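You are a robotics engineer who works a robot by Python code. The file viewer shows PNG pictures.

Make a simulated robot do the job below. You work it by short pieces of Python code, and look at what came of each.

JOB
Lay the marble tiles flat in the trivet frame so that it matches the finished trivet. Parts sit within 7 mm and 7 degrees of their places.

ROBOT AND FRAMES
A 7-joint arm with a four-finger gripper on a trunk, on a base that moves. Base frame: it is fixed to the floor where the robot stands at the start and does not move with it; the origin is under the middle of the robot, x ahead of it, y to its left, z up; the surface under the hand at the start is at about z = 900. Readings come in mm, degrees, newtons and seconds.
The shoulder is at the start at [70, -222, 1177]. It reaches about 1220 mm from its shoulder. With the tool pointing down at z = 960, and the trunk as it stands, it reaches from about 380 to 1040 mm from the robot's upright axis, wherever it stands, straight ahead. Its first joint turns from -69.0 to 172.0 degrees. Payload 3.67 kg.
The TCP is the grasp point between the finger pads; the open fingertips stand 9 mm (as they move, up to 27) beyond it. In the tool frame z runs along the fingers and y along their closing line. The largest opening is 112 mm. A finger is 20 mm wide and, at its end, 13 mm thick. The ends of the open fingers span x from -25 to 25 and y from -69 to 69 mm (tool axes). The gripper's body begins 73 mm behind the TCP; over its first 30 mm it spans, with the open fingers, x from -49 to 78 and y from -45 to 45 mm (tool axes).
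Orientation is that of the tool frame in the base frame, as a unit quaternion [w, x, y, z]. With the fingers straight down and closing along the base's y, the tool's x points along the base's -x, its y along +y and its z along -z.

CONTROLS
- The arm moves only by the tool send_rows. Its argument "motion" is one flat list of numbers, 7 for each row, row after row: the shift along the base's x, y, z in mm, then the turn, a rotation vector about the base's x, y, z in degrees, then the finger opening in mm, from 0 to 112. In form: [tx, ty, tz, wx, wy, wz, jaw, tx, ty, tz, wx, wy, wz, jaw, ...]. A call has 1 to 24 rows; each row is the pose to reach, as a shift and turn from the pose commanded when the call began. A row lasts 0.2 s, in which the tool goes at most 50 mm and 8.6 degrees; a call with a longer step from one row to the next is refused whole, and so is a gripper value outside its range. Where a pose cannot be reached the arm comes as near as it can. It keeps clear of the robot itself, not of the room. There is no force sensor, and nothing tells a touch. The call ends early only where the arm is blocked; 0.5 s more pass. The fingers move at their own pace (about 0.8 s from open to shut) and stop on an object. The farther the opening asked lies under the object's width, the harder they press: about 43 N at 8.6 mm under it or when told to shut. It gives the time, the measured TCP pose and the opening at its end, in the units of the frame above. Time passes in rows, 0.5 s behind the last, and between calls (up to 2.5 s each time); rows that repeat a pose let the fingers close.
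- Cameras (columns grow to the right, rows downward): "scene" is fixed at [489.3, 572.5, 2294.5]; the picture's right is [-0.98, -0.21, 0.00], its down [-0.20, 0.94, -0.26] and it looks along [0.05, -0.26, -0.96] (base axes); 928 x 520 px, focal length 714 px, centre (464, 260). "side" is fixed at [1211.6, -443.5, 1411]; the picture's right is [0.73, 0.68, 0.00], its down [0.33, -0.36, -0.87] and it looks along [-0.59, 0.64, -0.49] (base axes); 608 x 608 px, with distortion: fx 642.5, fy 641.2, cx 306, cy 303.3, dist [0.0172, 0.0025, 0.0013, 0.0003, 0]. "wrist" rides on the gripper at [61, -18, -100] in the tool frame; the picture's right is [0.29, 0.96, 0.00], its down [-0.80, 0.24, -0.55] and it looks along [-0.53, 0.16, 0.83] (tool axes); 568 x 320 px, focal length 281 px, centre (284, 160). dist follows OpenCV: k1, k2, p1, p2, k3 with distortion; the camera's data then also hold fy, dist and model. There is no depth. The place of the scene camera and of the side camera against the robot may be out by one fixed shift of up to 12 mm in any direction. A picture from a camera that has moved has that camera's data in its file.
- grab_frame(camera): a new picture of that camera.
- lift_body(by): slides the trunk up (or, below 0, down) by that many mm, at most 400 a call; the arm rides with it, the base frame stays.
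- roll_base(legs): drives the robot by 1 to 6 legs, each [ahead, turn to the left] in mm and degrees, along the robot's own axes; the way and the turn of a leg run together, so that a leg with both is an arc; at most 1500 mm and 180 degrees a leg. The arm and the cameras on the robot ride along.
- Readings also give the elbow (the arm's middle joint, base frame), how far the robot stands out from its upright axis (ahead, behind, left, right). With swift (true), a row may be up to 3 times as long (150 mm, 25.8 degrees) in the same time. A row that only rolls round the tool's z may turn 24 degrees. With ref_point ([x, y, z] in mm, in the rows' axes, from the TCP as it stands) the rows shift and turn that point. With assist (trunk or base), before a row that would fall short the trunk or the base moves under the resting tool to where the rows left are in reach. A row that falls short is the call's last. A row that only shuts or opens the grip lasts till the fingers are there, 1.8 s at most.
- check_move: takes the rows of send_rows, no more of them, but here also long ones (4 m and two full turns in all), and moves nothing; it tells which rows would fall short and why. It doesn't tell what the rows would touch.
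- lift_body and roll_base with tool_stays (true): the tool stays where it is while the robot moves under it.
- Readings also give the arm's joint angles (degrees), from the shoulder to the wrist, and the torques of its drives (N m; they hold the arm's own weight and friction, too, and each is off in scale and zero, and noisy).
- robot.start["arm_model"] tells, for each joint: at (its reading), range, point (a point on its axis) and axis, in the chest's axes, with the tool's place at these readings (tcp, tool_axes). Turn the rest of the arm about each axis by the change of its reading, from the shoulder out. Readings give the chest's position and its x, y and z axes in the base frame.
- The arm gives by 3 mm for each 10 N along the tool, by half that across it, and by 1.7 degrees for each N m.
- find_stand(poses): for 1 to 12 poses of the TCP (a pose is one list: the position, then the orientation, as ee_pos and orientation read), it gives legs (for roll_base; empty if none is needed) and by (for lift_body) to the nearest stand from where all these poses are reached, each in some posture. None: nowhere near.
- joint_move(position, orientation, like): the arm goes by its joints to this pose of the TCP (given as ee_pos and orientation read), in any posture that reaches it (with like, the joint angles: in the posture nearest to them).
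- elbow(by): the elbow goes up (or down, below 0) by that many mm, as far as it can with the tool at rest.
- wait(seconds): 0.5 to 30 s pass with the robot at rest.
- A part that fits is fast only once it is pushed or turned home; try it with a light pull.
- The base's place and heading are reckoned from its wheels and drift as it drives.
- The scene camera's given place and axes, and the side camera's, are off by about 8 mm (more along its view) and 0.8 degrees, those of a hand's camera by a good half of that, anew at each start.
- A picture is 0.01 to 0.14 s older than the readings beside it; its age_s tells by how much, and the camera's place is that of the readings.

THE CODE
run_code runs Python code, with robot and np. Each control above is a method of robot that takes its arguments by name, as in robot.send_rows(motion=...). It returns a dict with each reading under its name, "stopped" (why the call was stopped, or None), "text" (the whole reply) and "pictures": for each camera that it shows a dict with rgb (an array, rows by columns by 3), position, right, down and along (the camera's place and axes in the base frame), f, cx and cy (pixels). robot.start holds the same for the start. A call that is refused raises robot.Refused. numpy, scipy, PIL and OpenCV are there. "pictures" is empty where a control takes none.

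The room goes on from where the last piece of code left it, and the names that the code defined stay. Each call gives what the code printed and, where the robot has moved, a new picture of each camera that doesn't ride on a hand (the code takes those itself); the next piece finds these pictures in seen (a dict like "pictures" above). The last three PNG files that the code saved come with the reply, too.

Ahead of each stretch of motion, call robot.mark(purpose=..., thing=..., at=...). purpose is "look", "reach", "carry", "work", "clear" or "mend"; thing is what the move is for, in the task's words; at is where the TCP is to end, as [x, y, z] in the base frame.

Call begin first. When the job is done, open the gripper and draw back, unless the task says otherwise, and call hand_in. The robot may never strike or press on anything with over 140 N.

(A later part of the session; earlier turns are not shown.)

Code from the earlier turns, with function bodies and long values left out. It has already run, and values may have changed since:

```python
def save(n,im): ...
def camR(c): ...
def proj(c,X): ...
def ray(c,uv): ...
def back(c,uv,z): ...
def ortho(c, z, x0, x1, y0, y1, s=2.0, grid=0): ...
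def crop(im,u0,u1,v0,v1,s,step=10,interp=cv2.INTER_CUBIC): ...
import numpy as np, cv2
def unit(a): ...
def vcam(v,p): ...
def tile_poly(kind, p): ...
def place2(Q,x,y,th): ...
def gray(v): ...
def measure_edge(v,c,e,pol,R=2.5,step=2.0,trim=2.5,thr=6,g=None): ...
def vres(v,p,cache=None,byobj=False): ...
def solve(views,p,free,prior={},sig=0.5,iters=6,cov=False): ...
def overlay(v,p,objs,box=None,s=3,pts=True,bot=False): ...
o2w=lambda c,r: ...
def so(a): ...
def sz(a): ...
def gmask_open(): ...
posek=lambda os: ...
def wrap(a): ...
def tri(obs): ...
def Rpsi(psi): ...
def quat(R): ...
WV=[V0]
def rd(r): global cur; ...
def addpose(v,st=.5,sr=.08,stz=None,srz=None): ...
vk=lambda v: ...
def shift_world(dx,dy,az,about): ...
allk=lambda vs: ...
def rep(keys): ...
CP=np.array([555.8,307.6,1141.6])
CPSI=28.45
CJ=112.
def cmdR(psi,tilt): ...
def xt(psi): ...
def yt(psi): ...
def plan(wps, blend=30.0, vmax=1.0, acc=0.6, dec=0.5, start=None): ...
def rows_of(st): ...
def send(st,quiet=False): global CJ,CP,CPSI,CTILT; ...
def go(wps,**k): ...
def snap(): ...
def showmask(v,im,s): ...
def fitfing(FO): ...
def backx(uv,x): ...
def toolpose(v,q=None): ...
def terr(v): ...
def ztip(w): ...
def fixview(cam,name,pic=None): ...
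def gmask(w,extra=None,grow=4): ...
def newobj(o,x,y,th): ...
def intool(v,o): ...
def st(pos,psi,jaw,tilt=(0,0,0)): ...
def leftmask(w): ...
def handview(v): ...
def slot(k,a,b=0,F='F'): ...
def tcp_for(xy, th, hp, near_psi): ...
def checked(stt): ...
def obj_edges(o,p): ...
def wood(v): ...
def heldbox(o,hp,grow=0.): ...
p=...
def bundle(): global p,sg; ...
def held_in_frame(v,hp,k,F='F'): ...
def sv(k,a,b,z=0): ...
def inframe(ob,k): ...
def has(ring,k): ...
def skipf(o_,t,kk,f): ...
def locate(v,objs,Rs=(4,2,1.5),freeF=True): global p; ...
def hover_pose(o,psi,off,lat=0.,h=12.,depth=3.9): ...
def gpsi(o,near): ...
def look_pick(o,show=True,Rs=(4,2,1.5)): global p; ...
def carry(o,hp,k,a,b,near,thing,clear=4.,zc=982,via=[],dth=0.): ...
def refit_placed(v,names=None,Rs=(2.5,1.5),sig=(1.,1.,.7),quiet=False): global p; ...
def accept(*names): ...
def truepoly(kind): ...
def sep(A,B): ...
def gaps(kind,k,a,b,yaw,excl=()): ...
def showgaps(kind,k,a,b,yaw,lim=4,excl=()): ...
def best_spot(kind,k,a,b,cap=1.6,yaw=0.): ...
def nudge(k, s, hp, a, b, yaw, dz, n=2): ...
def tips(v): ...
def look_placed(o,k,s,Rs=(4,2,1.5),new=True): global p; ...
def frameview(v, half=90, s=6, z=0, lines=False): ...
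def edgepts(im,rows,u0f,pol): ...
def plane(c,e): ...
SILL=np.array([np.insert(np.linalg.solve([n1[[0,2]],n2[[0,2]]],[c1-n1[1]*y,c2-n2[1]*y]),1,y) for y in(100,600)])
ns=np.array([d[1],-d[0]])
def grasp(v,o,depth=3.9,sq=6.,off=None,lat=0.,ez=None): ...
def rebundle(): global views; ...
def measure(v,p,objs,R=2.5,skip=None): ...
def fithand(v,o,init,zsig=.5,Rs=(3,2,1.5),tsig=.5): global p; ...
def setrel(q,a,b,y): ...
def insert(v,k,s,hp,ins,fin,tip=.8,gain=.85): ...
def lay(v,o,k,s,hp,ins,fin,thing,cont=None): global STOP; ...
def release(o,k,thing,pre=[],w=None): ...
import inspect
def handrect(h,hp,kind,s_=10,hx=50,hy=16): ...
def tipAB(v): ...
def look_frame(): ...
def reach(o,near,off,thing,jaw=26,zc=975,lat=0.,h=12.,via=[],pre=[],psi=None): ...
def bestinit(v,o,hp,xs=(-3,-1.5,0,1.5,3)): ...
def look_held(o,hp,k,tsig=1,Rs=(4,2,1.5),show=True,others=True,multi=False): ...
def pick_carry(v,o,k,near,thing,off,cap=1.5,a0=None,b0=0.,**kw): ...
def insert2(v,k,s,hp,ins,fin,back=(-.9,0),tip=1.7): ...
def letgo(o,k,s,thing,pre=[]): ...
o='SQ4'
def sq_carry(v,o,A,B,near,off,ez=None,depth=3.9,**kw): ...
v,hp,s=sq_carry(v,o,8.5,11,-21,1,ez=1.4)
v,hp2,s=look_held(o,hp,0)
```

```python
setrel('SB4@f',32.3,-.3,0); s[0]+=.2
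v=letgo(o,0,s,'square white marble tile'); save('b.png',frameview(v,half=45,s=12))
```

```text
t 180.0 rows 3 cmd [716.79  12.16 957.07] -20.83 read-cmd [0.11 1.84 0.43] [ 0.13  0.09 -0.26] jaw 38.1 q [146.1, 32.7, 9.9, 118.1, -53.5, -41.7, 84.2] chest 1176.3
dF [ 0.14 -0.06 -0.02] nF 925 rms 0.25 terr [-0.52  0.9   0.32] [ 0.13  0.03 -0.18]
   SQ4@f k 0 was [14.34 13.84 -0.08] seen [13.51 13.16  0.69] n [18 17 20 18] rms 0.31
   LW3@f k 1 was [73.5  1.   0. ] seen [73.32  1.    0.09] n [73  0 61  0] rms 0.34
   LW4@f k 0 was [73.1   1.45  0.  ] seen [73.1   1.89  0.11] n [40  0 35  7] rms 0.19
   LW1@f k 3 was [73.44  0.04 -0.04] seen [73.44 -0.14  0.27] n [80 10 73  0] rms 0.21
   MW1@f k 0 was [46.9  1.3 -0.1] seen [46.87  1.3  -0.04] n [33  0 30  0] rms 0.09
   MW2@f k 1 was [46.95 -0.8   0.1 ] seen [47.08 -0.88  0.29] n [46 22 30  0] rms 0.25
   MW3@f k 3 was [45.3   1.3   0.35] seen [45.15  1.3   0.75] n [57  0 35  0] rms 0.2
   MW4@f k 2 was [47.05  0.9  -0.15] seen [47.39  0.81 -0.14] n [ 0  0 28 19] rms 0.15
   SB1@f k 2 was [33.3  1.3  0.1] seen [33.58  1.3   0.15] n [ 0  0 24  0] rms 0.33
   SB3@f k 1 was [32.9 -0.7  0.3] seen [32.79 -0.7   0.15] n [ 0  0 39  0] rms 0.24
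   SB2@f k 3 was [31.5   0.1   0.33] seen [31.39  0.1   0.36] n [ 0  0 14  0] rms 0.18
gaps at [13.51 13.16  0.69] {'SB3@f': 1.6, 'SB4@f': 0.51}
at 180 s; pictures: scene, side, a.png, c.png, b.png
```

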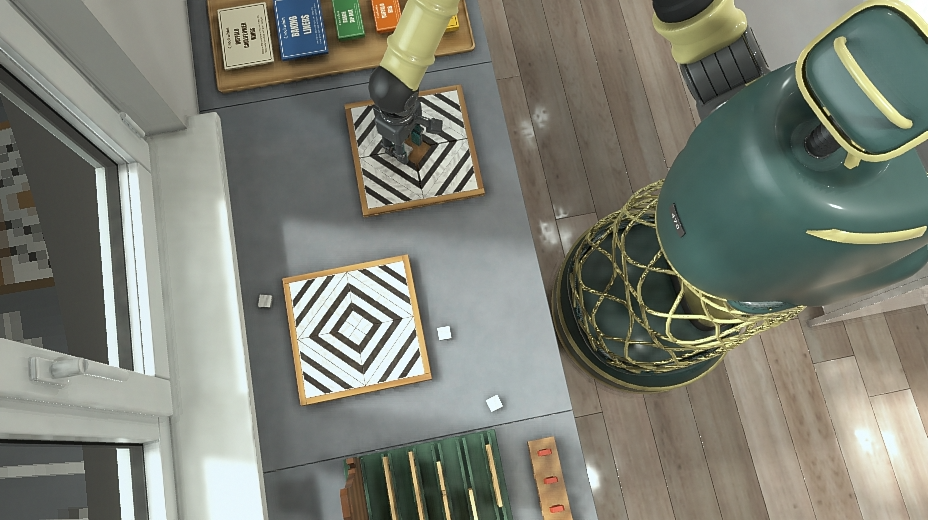

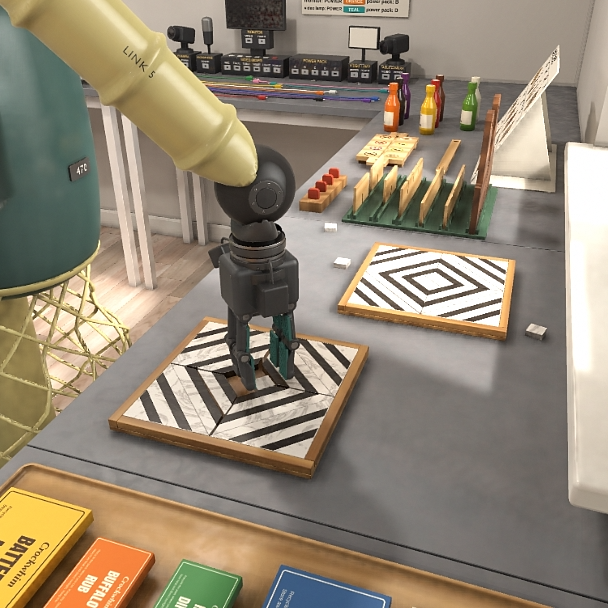

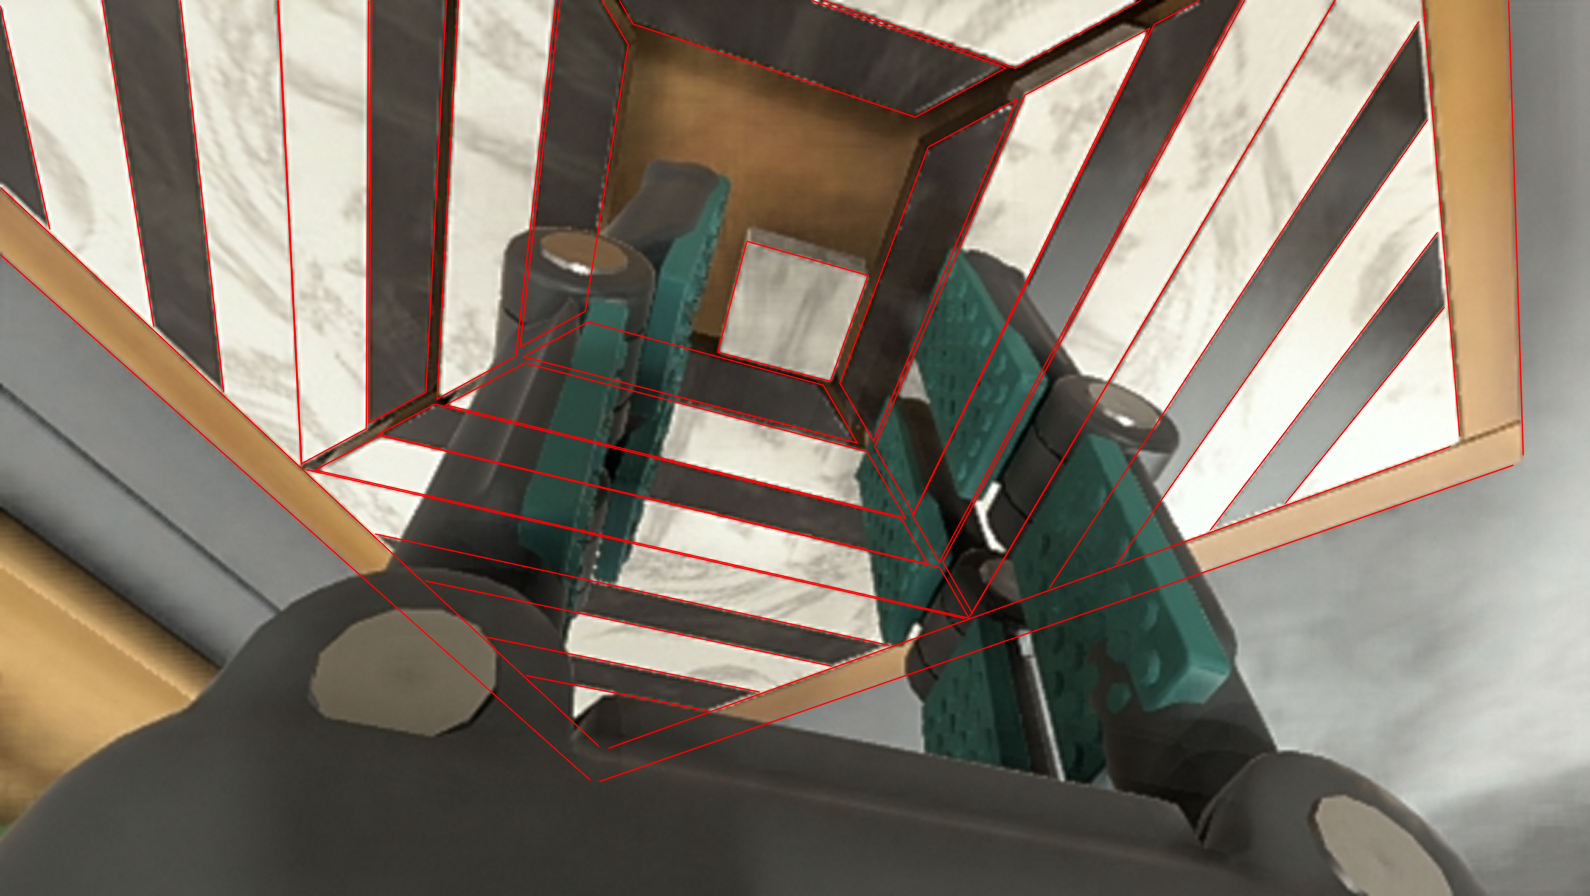

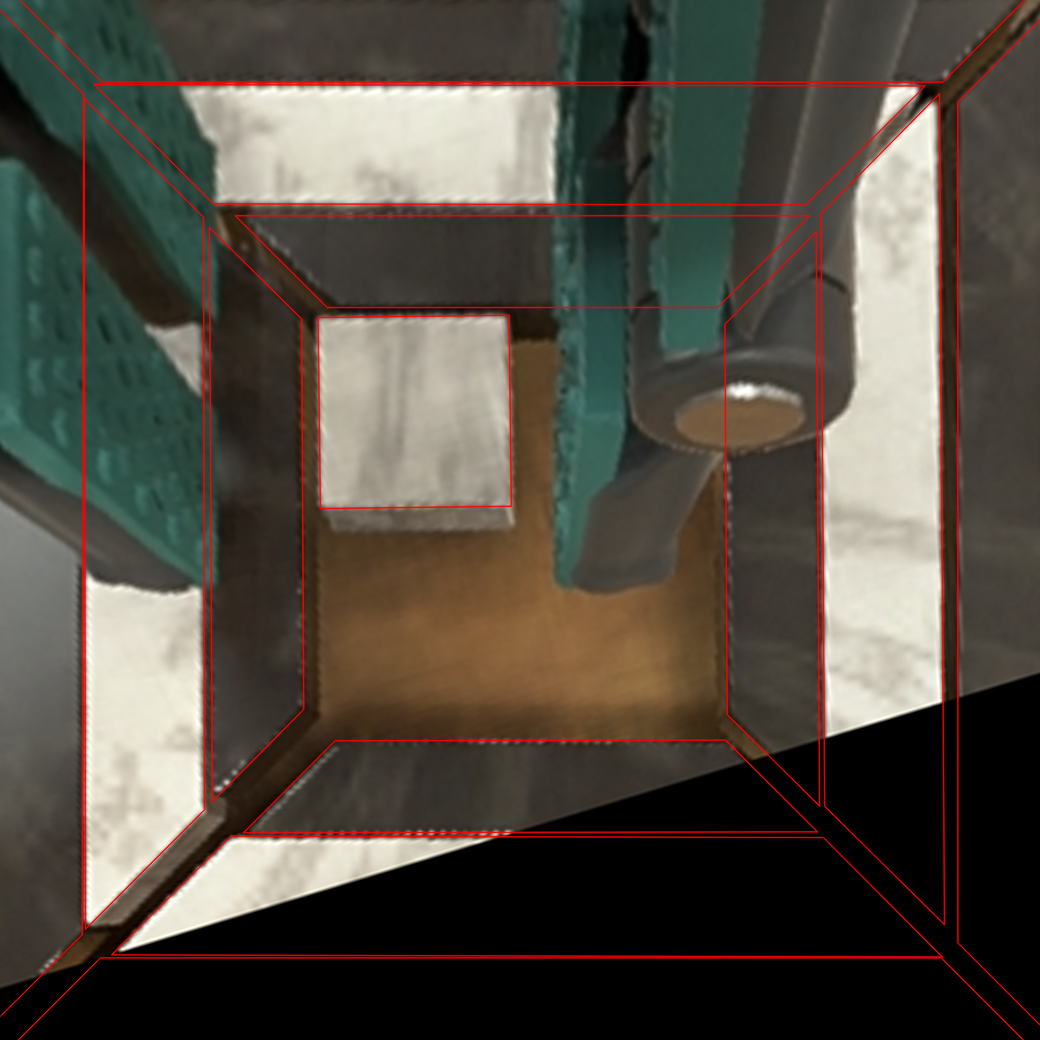

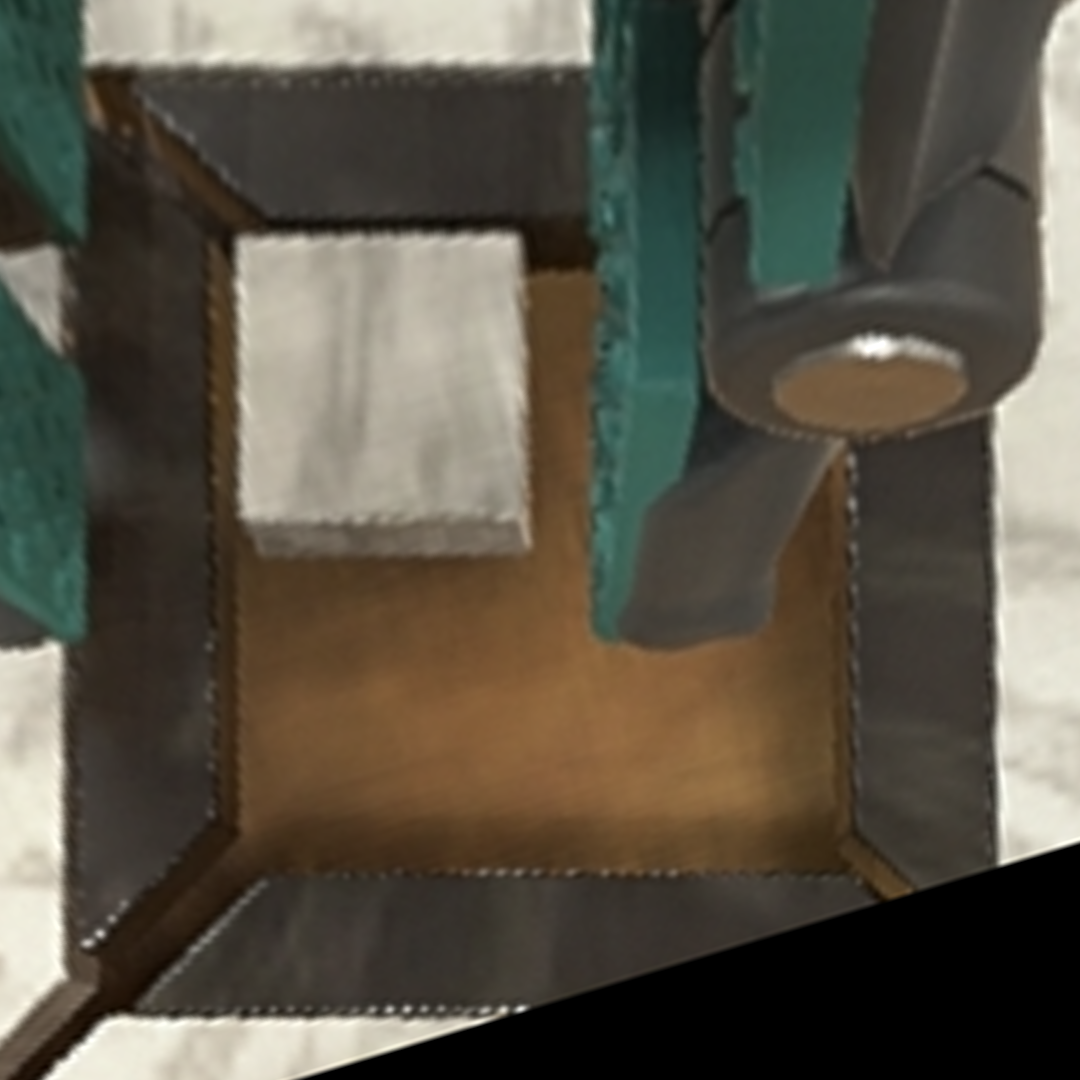

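```python
setrel('SB4@f',32.7,-.3,0); setrel('SB3@f',32.85,-.7,.2)
o='SQ1'; print(gpsi(o,9)); reach(o,9,22,'square white marble tile',jaw=CJ,zc=992,h=26)
v=look_pick(o)
c=vcam(v,p); im=cv2.resize(v['c']['rgb'],None,fx=2.8,fy=2.8,interpolation=cv2.INTER_CUBIC)
S=np.array(SILL)
for z,col in ((950,(255,0,0)),(977,(0,0,255)),(899,(0,160,0))):
    L=np.linspace(0.2,.95,30)[:,None]; X=S[0]*(1-L)+S[1]*L; X[:,2]=z
    cv2.polylines(im,[np.round(proj(c,X)*2.8).astype(np.int32)],False,col,1,cv2.LINE_AA)
save('b.png',im)
```

```text
9.417680479690702
t 182.9 rows 12 cmd [884.99 378.39 957.14] 9.42 read-cmd [-0.79  1.51  1.16] [-0.24  0.1  -0.13] jaw 38.1 q [112.7, 9.6, 38.3, 60.7, -43.0, -66.1, 48.8] chest 1179.2
SQ1 moved [ 0.33 -0.24 -1.47] n 60 rms 0.37 0.24 in tool [-24.09  -1.38  49.82] yaw err -1.34 terr [-1.9   0.7   1.48] [-0.09  0.08 -0.13] sd z 0.23
at 183 s; pictures: scene, side, a.png, b.png
```

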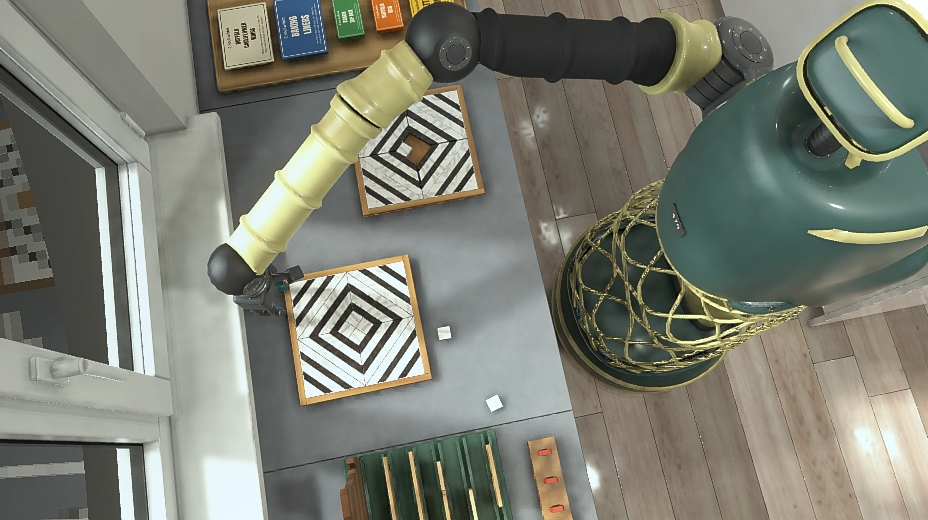

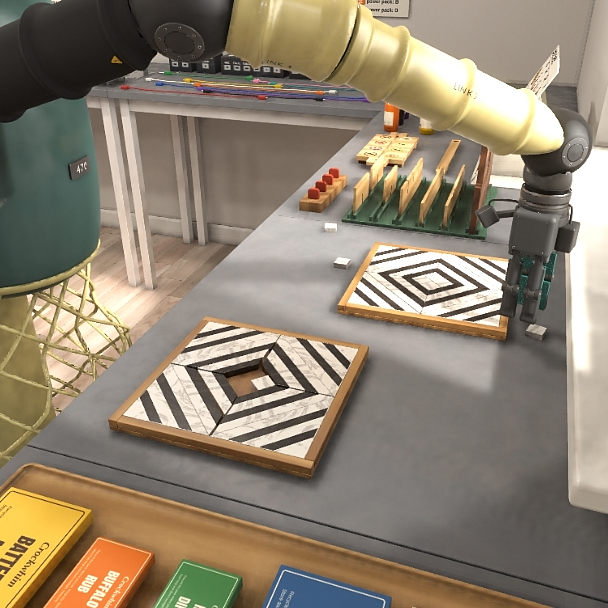

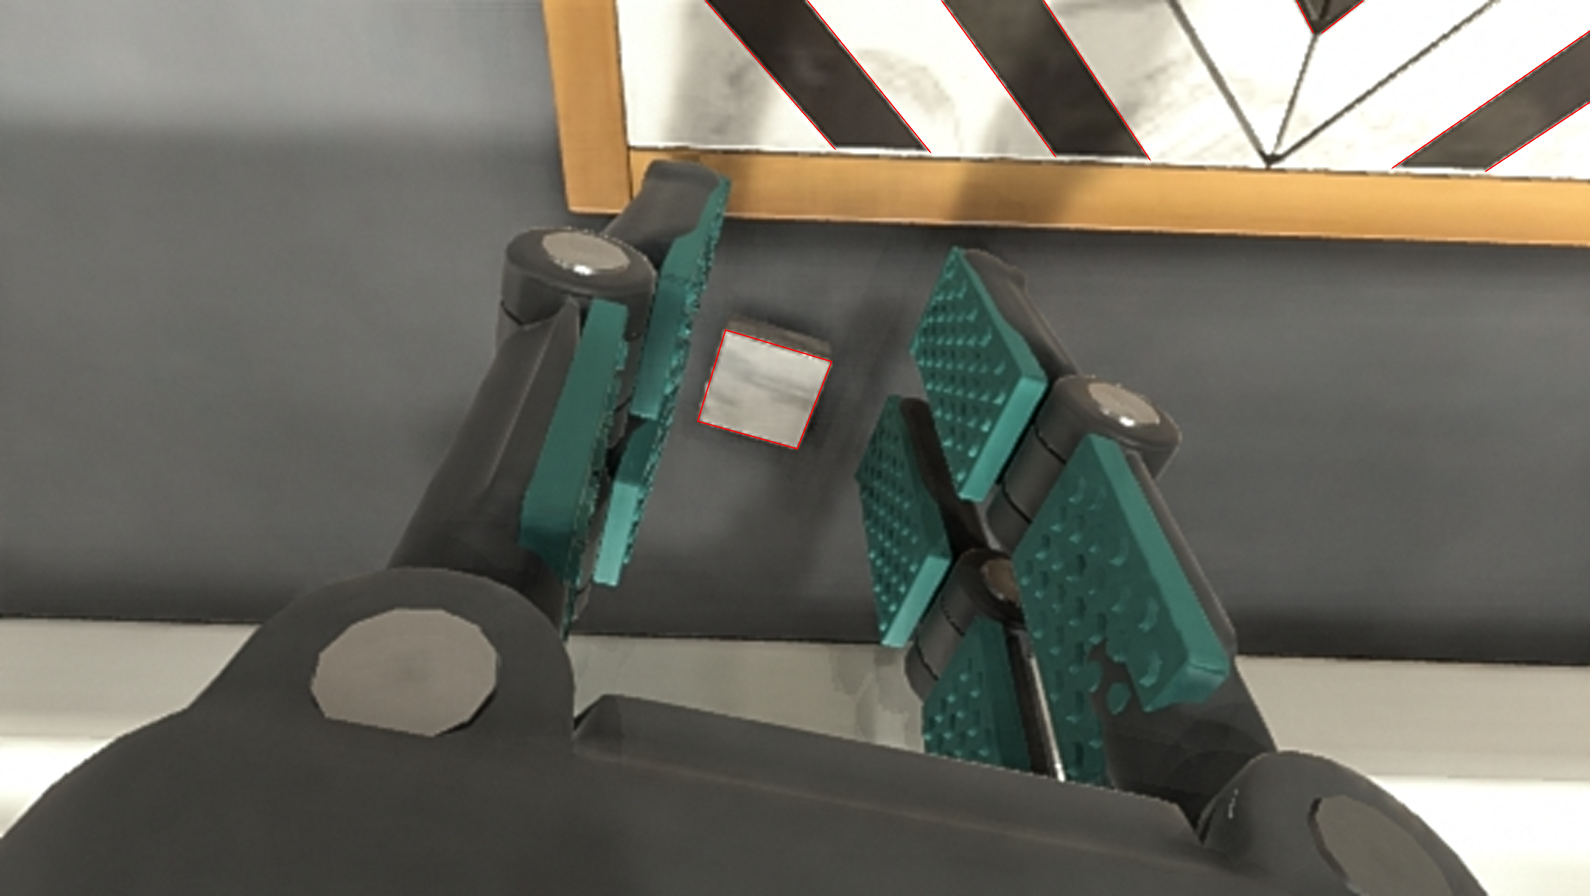

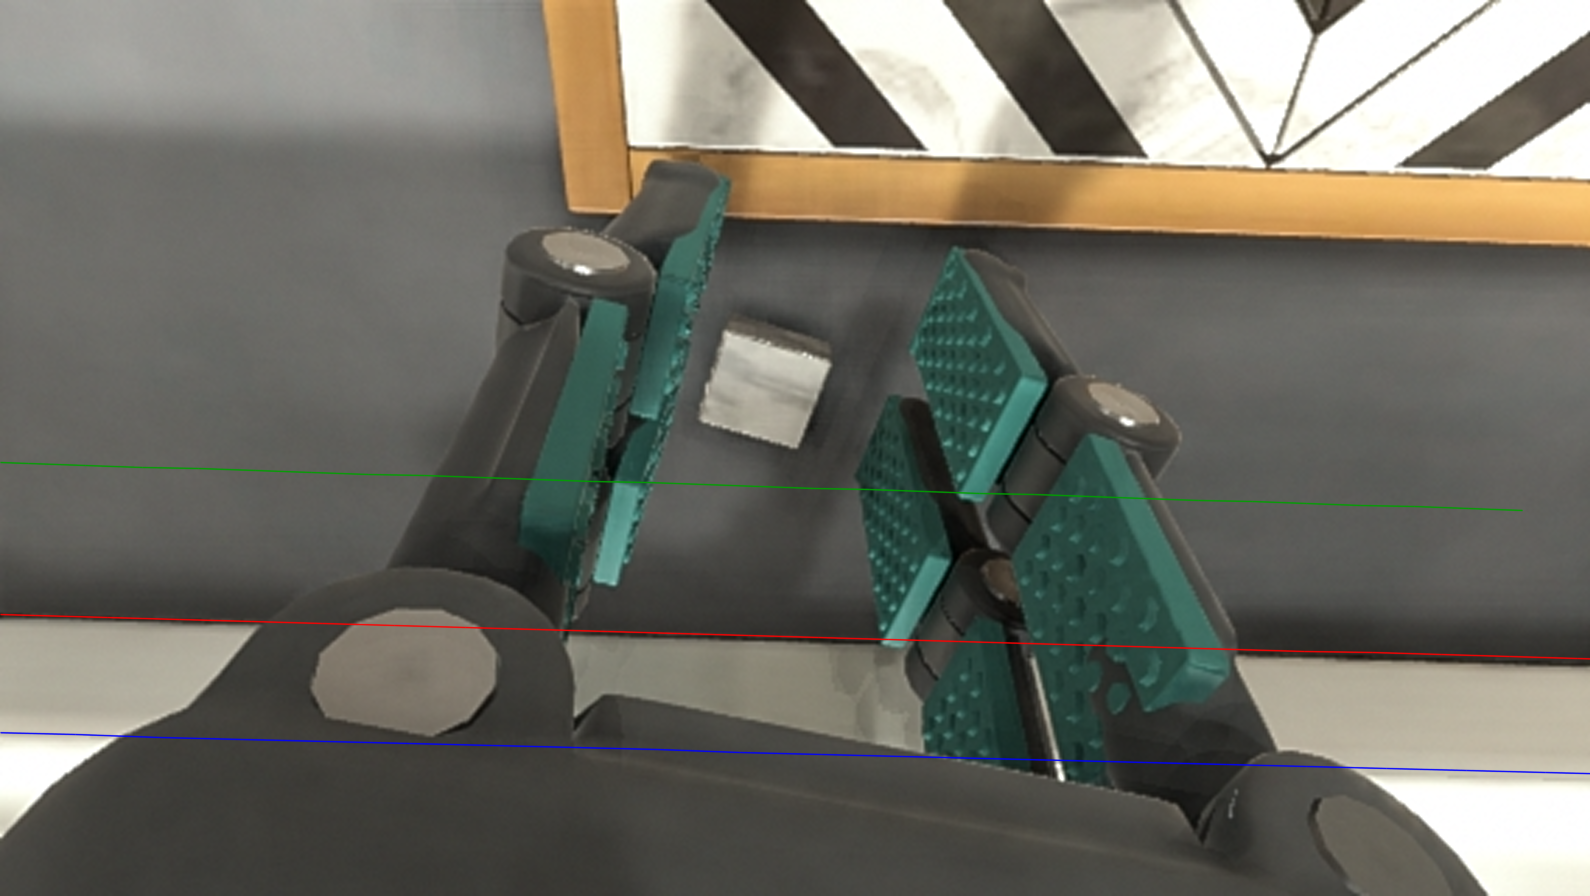

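```python
print({k_:round(p[k_],2) for k_ in p if k_.startswith('G.') or k_.startswith('F.')})
c=vcam(v,p)
def bp(u,w,z):
    d=np.array(c['along'])+np.array(c['right'])*(u-c['cx'])/c['f']+np.array(c['down'])*(w-c['cy'])/c['f']; P=np.array(c['position']); return P+d*(z-P[2])/d[2]
E=np.array([bp(569/2.8,211/2.8,p['zt']+p['hF']),bp(1100/2.8,228/2.8,p['zt']+p['hF']),bp(1585/2.8,245/2.8,p['zt']+p['hF'])])
T0=np.array([p['SQ1.x'],p['SQ1.y']]); n=np.array(ns)[:2]; print(E,(E[:,:2]-T0)@n)
dG=-((E[:,:2]-T0)@n).max(); ps=gpsi(o,9); dl=np.radians(24-ps)
for off in (8,9,10,11,12,13):
    for jw in (38,33):
        print(off,jw,'to trivet',round(dG-((25+off)*np.cos(dl)+(jw/2+13)*np.sin(dl)),1),'to sill',round(33.1-((25-off)*np.cos(dl)+max(jw/2+21,40)*np.sin(dl)),1))
```

```text
{'F.x': 698.76, 'F.y': 3.74, 'F.th': -21.04, 'G.x': 717.77, 'G.y': 394.93, 'G.th': -20.69}
[[883.89 331.83 917.03]
 [843.36 421.39 917.03]
 [805.87 504.88 917.03]] [-41.4  -41.86 -42.02]
8 38 to trivet 0.8 to sill 5.7
8 33 to trivet 1.5 to sill 5.7
9 38 to trivet -0.1 to sill 6.7
9 33 to trivet 0.6 to sill 6.7
10 38 to trivet -1.1 to sill 7.6
10 33 to trivet -0.4 to sill 7.6
11 38 to trivet -2.0 to sill 8.6
11 33 to trivet -1.4 to sill 8.6
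12 38 to trivet -3.0 to sill 9.5
12 33 to trivet -2.3 to sill 9.5
13 38 to trivet -4.0 to sill 10.5
13 33 to trivet -3.3 to sill 10.5
at 183 s; pictures: none, as the robot has not moved
```

```python
vs=[w for w in WV if np.linalg.norm(w['tcp'][:2]-[955.7,82.3])<5]; print([w['name'] for w in vs]); w3=vs[0]
save('a.png',crop(w3['c']['rgb'],0,110,180,290,9)); save('b.png',np.hstack([crop(v['c']['rgb'],0,80,205,285,8),crop(v['c']['rgb'],440,520,215,295,8)]))
def ray(vv,u,w):
    c=vcam(vv,p); return np.array(c['position']),np.array(c['along'])+np.array(c['right'])*(u-c['cx'])/c['f']+np.array(c['down'])*(w-c['cy'])/c['f']
for vv,pts in ((v,[(0,618),(250,623),(700,636),(1300,656),(1585,664)]),(w3,[(0,529),(245,634)])):
    for u,w in pts:
        P,d=ray(vv,u/2.8,w/2.8); print(vv['name'],[round(float(((P+d*(z-P[2])/d[2])[:2]-T0)@n),1) for z in (940,945,950,955,960)])
```

```text
['w67']
w85 [44.8, 39.5, 34.1, 28.8, 23.4]
w85 [44.2, 38.9, 33.5, 28.2, 22.9]
w85 [44.3, 39.0, 33.6, 28.3, 23.0]
w85 [45.3, 39.9, 34.5, 29.2, 23.8]
w85 [45.3, 39.9, 34.5, 29.2, 23.8]
w67 [28.5, 21.2, 13.9, 6.6, -0.7]
w67 [28.1, 20.8, 13.5, 6.3, -1.0]
at 183 s; pictures: a.png, b.png
```

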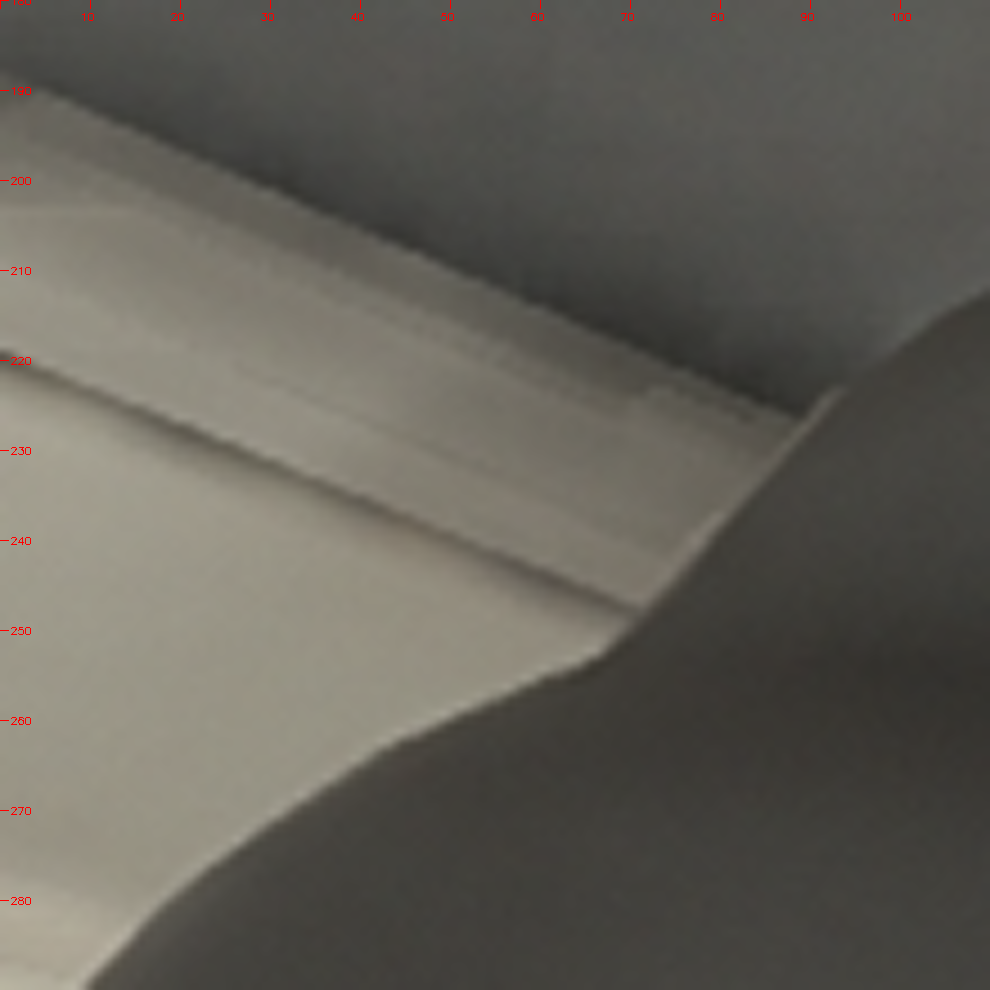

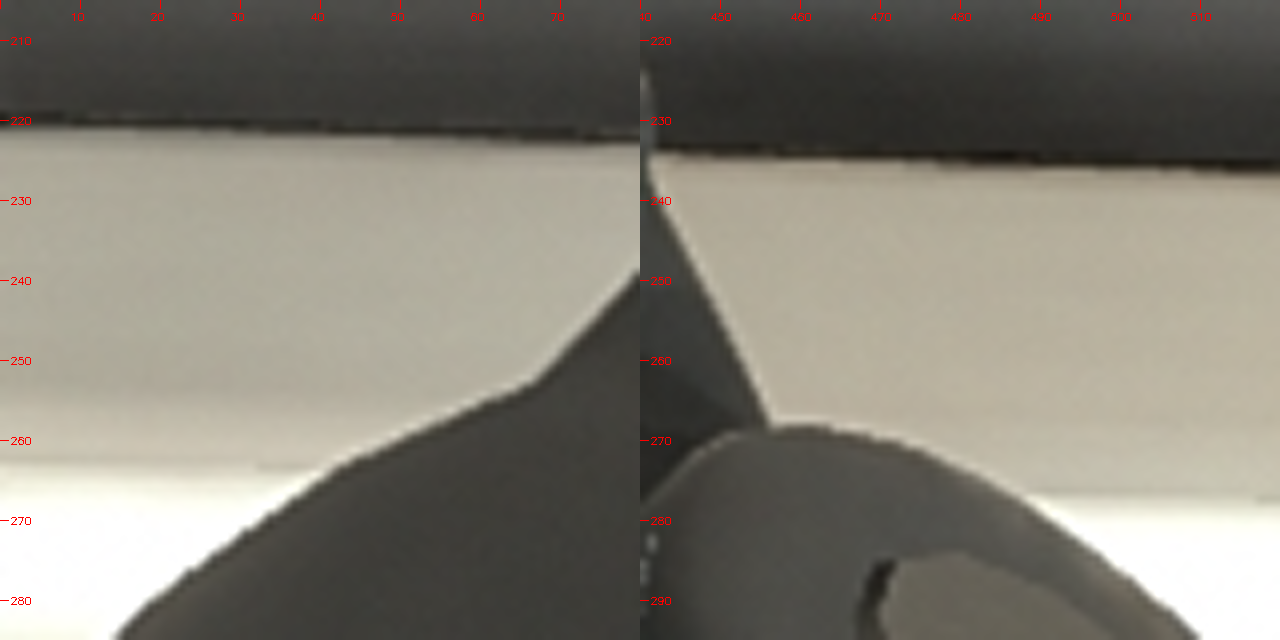

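```python
zs=(940,945,950,955,960)
for vv,pts in ((w3,[(2,219.6),(40,235.3),(70,247.6)]),):
    for u,w in pts:
        P,d=ray(vv,u,w); print(vv['name'],[round(float(((P+d*(z-P[2])/d[2])[:2]-T0)@n),1) for z in zs])
print([round(float(((lambda P,d:P+d*(899.1-P[2])/d[2])(*ray(w3,u,w))[:2]-T0)@n),1) for u,w in ((2,189.5),(87,226.5))],'wall')
import collections
g=robot.grab_frame(camera='side')['pictures']['side']; vs_=fixview('side','side_now',g); cs=vcam(vs_,p)
im=cv2.resize(g['rgb'],None,fx=5,fy=5,interpolation=cv2.INTER_CUBIC)
tg=np.array([-n[1],n[0]])
for dd,z,col in ((33.5,950,(255,0,0)),(33.5,975,(0,0,255)),(28.5,955,(255,0,255))):
    X=np.array([np.r_[T0+n*dd+tg*t_,z] for t_ in np.linspace(-450,500,40)])
    cv2.polylines(im,[np.round(proj(cs,X)*5).astype(np.int32)],False,col,1,cv2.LINE_AA)
save('a.png',im[1500:2650,2500:3040])
```

```text
w67 [51.5, 43.1, 34.7, 26.4, 18.0]
w67 [51.9, 43.5, 35.1, 26.7, 18.3]
w67 [52.1, 43.7, 35.3, 26.9, 18.5]
[87.8, 87.9] wall
at 183 s; pictures: a.png
```

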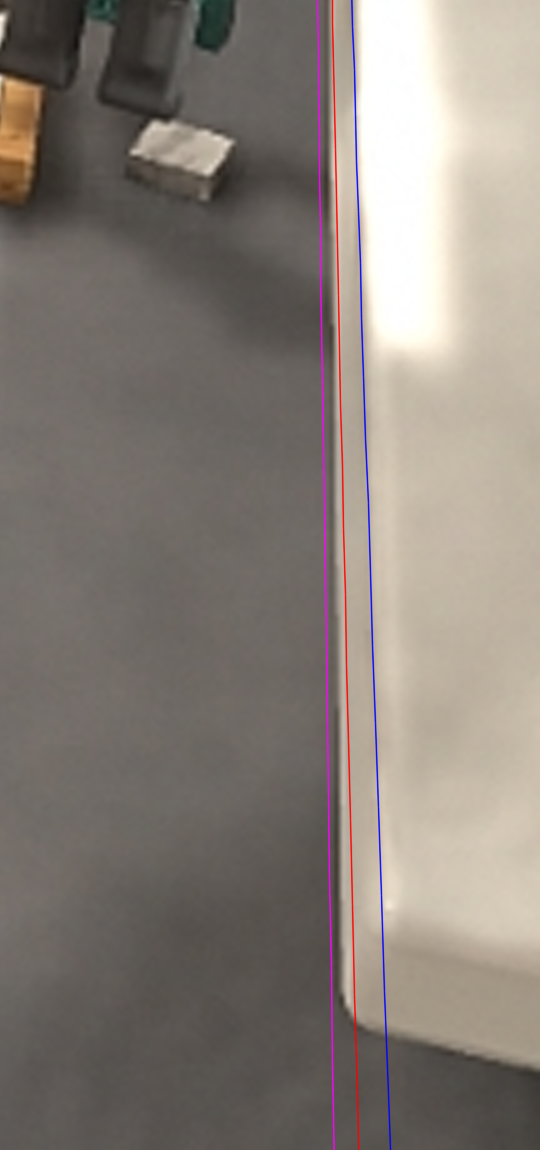

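```python
c_,a_,_=intool(v,o); e,er=terr(v); ps=gpsi(o,CPSI)-er[2]
T=CP+c_[1]*yt(CPSI)+(c_[0]+8.2)*xt(CPSI)+[0,0,-9.5]
robot.mark(purpose='reach',thing='square white marble tile',at=[float(a) for a in T+[0,0,-17]])
send(checked(plan([(T,ps,32.5)],vmax=.3,acc=.2,dec=.08)))
v=look_pick(o)
def clear2(v):
    P,R=toolpose(v); j=v['jaw']
    near=min(((P+R@np.array([25,sy*(j/2+13),ztip(j)]))[:2]-T0)@n for sy in(-1,1)); far=max(((P+R@np.array([-25,sy*(j/2+21),-22]))[:2]-T0)@n for sy in(-1,1))
    print('to trivet',round(near+41.7,1),'to sill',round(31.5-far,1),'tips z',round((P+R@np.array([0,0,ztip(j)]))[2],1))
clear2(v); save('b.png',crop(robot.grab_frame(camera='side')['pictures']['side']['rgb'],480,608,230,360,8))
```

```text
t 184.0 rows 4 cmd [900.89 379.63 947.64] 8.07 read-cmd [ 0.01 -1.13  0.76] [-0.11 -0.12 -0.05] jaw 32.1 q [111.0, 9.0, 37.9, 57.4, -42.6, -66.4, 48.1] chest 1179.2
Traceback (most recent call last):
  File "code98", line 5, in <module>
    v=look_pick(o)
  File "code26", line 38, in look_pick
    locate(v,objs+[o],Rs,freeF=False)
    ~~~~~~^^^^^^^^^^^^^^^^^^^^^^^^^^^
  File "code26", line 20, in locate
    measure(v,q,objs,R,skipf); q,s_=solve([v],q,vk(v)+fk,pr,cov=True)
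    ~~~~~~~^^^^^^^^^^^^^^^^^^
  File "code41", line 19, in measure
    M[o]=(np.array(idx),ray(cc,U),U)
                        ~~~^^^^^^
TypeError: ray() missing 1 required positional argument: 'w'
at 184 s; pictures: scene, side
```

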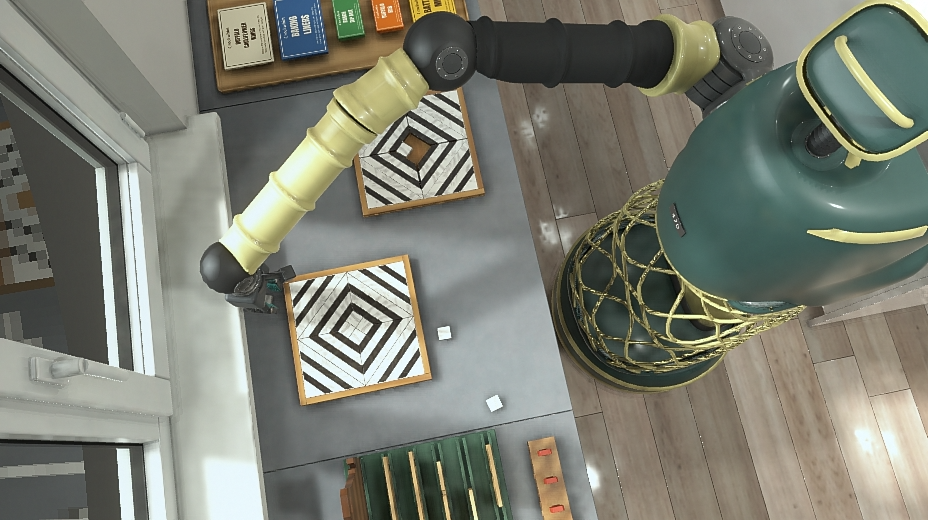

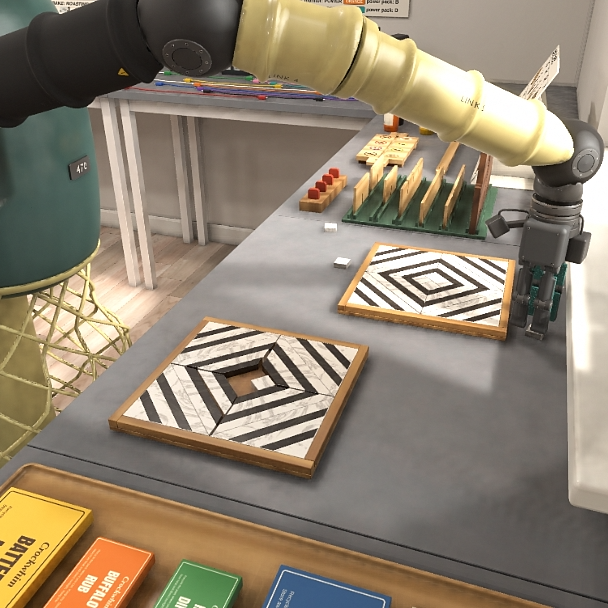

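```python
import linecache,re
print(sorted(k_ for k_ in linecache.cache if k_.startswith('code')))
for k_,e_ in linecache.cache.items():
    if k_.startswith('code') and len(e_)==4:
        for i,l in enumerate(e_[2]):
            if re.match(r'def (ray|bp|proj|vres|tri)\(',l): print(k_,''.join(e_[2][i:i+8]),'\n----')
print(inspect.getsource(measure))
import types
for nme,f_ in list(globals().items()):
    if isinstance(f_,types.FunctionType) and f_.__globals__ is globals():
        nm=set(f_.__code__.co_names)
        for c2 in f_.__code__.co_consts:
            if isinstance(c2,types.CodeType): nm|=set(c2.co_names)
        hit=nm&{'ray','bp','E','T0','n','S','L','X','P','d','T','c','e','A0','zs','tg','cs','im','g','vs','dl','ps','off','t0','z','u','w','x'}
        if hit: print(nme,hit)
```

```text
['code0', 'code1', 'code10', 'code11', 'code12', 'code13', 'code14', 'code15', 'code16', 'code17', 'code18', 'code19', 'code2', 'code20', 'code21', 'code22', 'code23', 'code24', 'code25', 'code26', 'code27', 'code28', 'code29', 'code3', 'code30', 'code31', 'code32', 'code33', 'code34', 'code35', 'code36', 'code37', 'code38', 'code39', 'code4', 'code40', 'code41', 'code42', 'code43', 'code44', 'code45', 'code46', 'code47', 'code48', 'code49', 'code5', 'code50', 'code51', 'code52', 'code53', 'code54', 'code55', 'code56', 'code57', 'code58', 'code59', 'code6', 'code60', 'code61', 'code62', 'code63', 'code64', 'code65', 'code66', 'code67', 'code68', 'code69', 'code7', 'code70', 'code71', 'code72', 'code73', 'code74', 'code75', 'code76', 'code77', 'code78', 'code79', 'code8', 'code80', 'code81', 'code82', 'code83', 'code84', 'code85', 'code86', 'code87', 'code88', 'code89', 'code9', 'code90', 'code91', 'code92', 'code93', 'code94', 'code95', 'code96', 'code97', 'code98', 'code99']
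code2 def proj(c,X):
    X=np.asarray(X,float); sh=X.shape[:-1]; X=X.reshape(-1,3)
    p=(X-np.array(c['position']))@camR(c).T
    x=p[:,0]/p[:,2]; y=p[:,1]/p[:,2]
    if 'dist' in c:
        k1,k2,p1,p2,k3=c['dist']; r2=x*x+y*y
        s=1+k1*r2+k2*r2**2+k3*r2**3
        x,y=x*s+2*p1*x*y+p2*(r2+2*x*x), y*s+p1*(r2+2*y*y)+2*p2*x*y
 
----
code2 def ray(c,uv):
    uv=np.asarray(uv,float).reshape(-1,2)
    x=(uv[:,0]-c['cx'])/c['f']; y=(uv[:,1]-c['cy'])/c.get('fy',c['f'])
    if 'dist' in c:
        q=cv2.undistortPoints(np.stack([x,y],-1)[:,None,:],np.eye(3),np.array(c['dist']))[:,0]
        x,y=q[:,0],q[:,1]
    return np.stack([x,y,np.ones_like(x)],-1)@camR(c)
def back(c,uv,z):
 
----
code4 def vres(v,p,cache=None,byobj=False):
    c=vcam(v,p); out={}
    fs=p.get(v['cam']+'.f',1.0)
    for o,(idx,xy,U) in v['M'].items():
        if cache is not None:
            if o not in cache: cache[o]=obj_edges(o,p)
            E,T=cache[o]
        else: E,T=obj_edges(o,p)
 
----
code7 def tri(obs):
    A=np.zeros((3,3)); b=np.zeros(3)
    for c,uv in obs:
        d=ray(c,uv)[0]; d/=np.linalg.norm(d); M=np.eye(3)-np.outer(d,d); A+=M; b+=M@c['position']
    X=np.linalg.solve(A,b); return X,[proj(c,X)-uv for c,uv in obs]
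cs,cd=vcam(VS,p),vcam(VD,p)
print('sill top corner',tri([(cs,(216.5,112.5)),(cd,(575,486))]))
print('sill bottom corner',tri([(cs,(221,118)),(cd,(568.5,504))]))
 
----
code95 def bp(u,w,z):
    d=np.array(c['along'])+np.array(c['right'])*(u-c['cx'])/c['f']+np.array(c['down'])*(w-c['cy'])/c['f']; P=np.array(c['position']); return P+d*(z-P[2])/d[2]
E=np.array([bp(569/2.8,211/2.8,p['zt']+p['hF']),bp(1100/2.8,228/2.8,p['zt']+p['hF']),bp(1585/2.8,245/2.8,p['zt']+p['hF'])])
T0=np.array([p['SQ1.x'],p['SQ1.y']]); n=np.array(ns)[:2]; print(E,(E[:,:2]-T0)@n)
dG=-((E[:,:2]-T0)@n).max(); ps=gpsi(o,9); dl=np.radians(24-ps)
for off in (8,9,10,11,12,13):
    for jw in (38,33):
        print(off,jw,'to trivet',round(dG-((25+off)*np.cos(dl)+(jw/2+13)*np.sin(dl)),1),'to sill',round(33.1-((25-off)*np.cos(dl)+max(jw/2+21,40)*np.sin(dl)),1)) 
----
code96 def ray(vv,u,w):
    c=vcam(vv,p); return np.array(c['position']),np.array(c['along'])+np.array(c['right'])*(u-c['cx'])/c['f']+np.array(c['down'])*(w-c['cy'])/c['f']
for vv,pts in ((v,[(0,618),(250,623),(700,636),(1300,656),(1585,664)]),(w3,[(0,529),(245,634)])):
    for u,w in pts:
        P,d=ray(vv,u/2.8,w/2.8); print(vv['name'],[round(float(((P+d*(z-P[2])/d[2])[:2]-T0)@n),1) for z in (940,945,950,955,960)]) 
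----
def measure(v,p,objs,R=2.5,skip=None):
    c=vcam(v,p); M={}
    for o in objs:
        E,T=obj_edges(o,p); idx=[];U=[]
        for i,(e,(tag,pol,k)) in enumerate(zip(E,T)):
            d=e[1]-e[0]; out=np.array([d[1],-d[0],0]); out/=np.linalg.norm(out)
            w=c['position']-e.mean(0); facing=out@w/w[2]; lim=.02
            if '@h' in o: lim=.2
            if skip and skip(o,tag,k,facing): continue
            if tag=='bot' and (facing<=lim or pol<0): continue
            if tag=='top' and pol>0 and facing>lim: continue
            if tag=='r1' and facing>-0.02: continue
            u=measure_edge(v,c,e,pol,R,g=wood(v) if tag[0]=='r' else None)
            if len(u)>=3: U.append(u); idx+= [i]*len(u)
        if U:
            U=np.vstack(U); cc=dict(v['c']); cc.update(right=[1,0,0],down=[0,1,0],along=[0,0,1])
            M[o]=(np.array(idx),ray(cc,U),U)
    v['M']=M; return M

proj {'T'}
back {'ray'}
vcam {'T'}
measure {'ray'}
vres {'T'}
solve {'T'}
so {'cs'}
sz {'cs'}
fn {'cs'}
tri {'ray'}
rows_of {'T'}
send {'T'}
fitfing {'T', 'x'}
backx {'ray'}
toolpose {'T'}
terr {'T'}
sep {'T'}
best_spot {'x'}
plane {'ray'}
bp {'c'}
at 184 s; pictures: none, as the robot has not moved
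```

```python
def ray(c,uv):
    uv=np.asarray(uv,float).reshape(-1,2)
    x=(uv[:,0]-c['cx'])/c['f']; y=(uv[:,1]-c['cy'])/c.get('fy',c['f'])
    if 'dist' in c:
        q=cv2.undistortPoints(np.stack([x,y],-1)[:,None,:],np.eye(3),np.array(c['dist']))[:,0]
        x,y=q[:,0],q[:,1]
    return np.stack([x,y,np.ones_like(x)],-1)@camR(c)
v=look_pick(o)
def clear2(v):
    P,R=toolpose(v); j=v['jaw']; nn=np.array(ns)[:2]
    near=min(((P+R@np.array([25,sy*(j/2+13),ztip(j)]))[:2]-T0)@nn for sy in(-1,1)); far=max(((P+R@np.array([-25,sy*(j/2+21),-22]))[:2]-T0)@nn for sy in(-1,1))
    print('to trivet',round(near+41.7,1),'to sill',round(31.5-far,1),'tips z',round((P+R@np.array([0,0,ztip(j)]))[2],1))
clear2(v); save('b.png',crop(robot.grab_frame(camera='side')['pictures']['side']['rgb'],480,608,230,360,8))
```

```text
SQ1 moved [ 0.17  0.36 -0.  ] n 69 rms 0.53 0.44 in tool [-6.59  2.09 39.45] yaw err -0.16 terr [-0.15 -0.63  0.55] [-0.13 -0.32  0.02] sd z 0.29
to trivet 3.0 to sill 4.1 tips z 921.2
at 184 s; pictures: a.png, b.png
```

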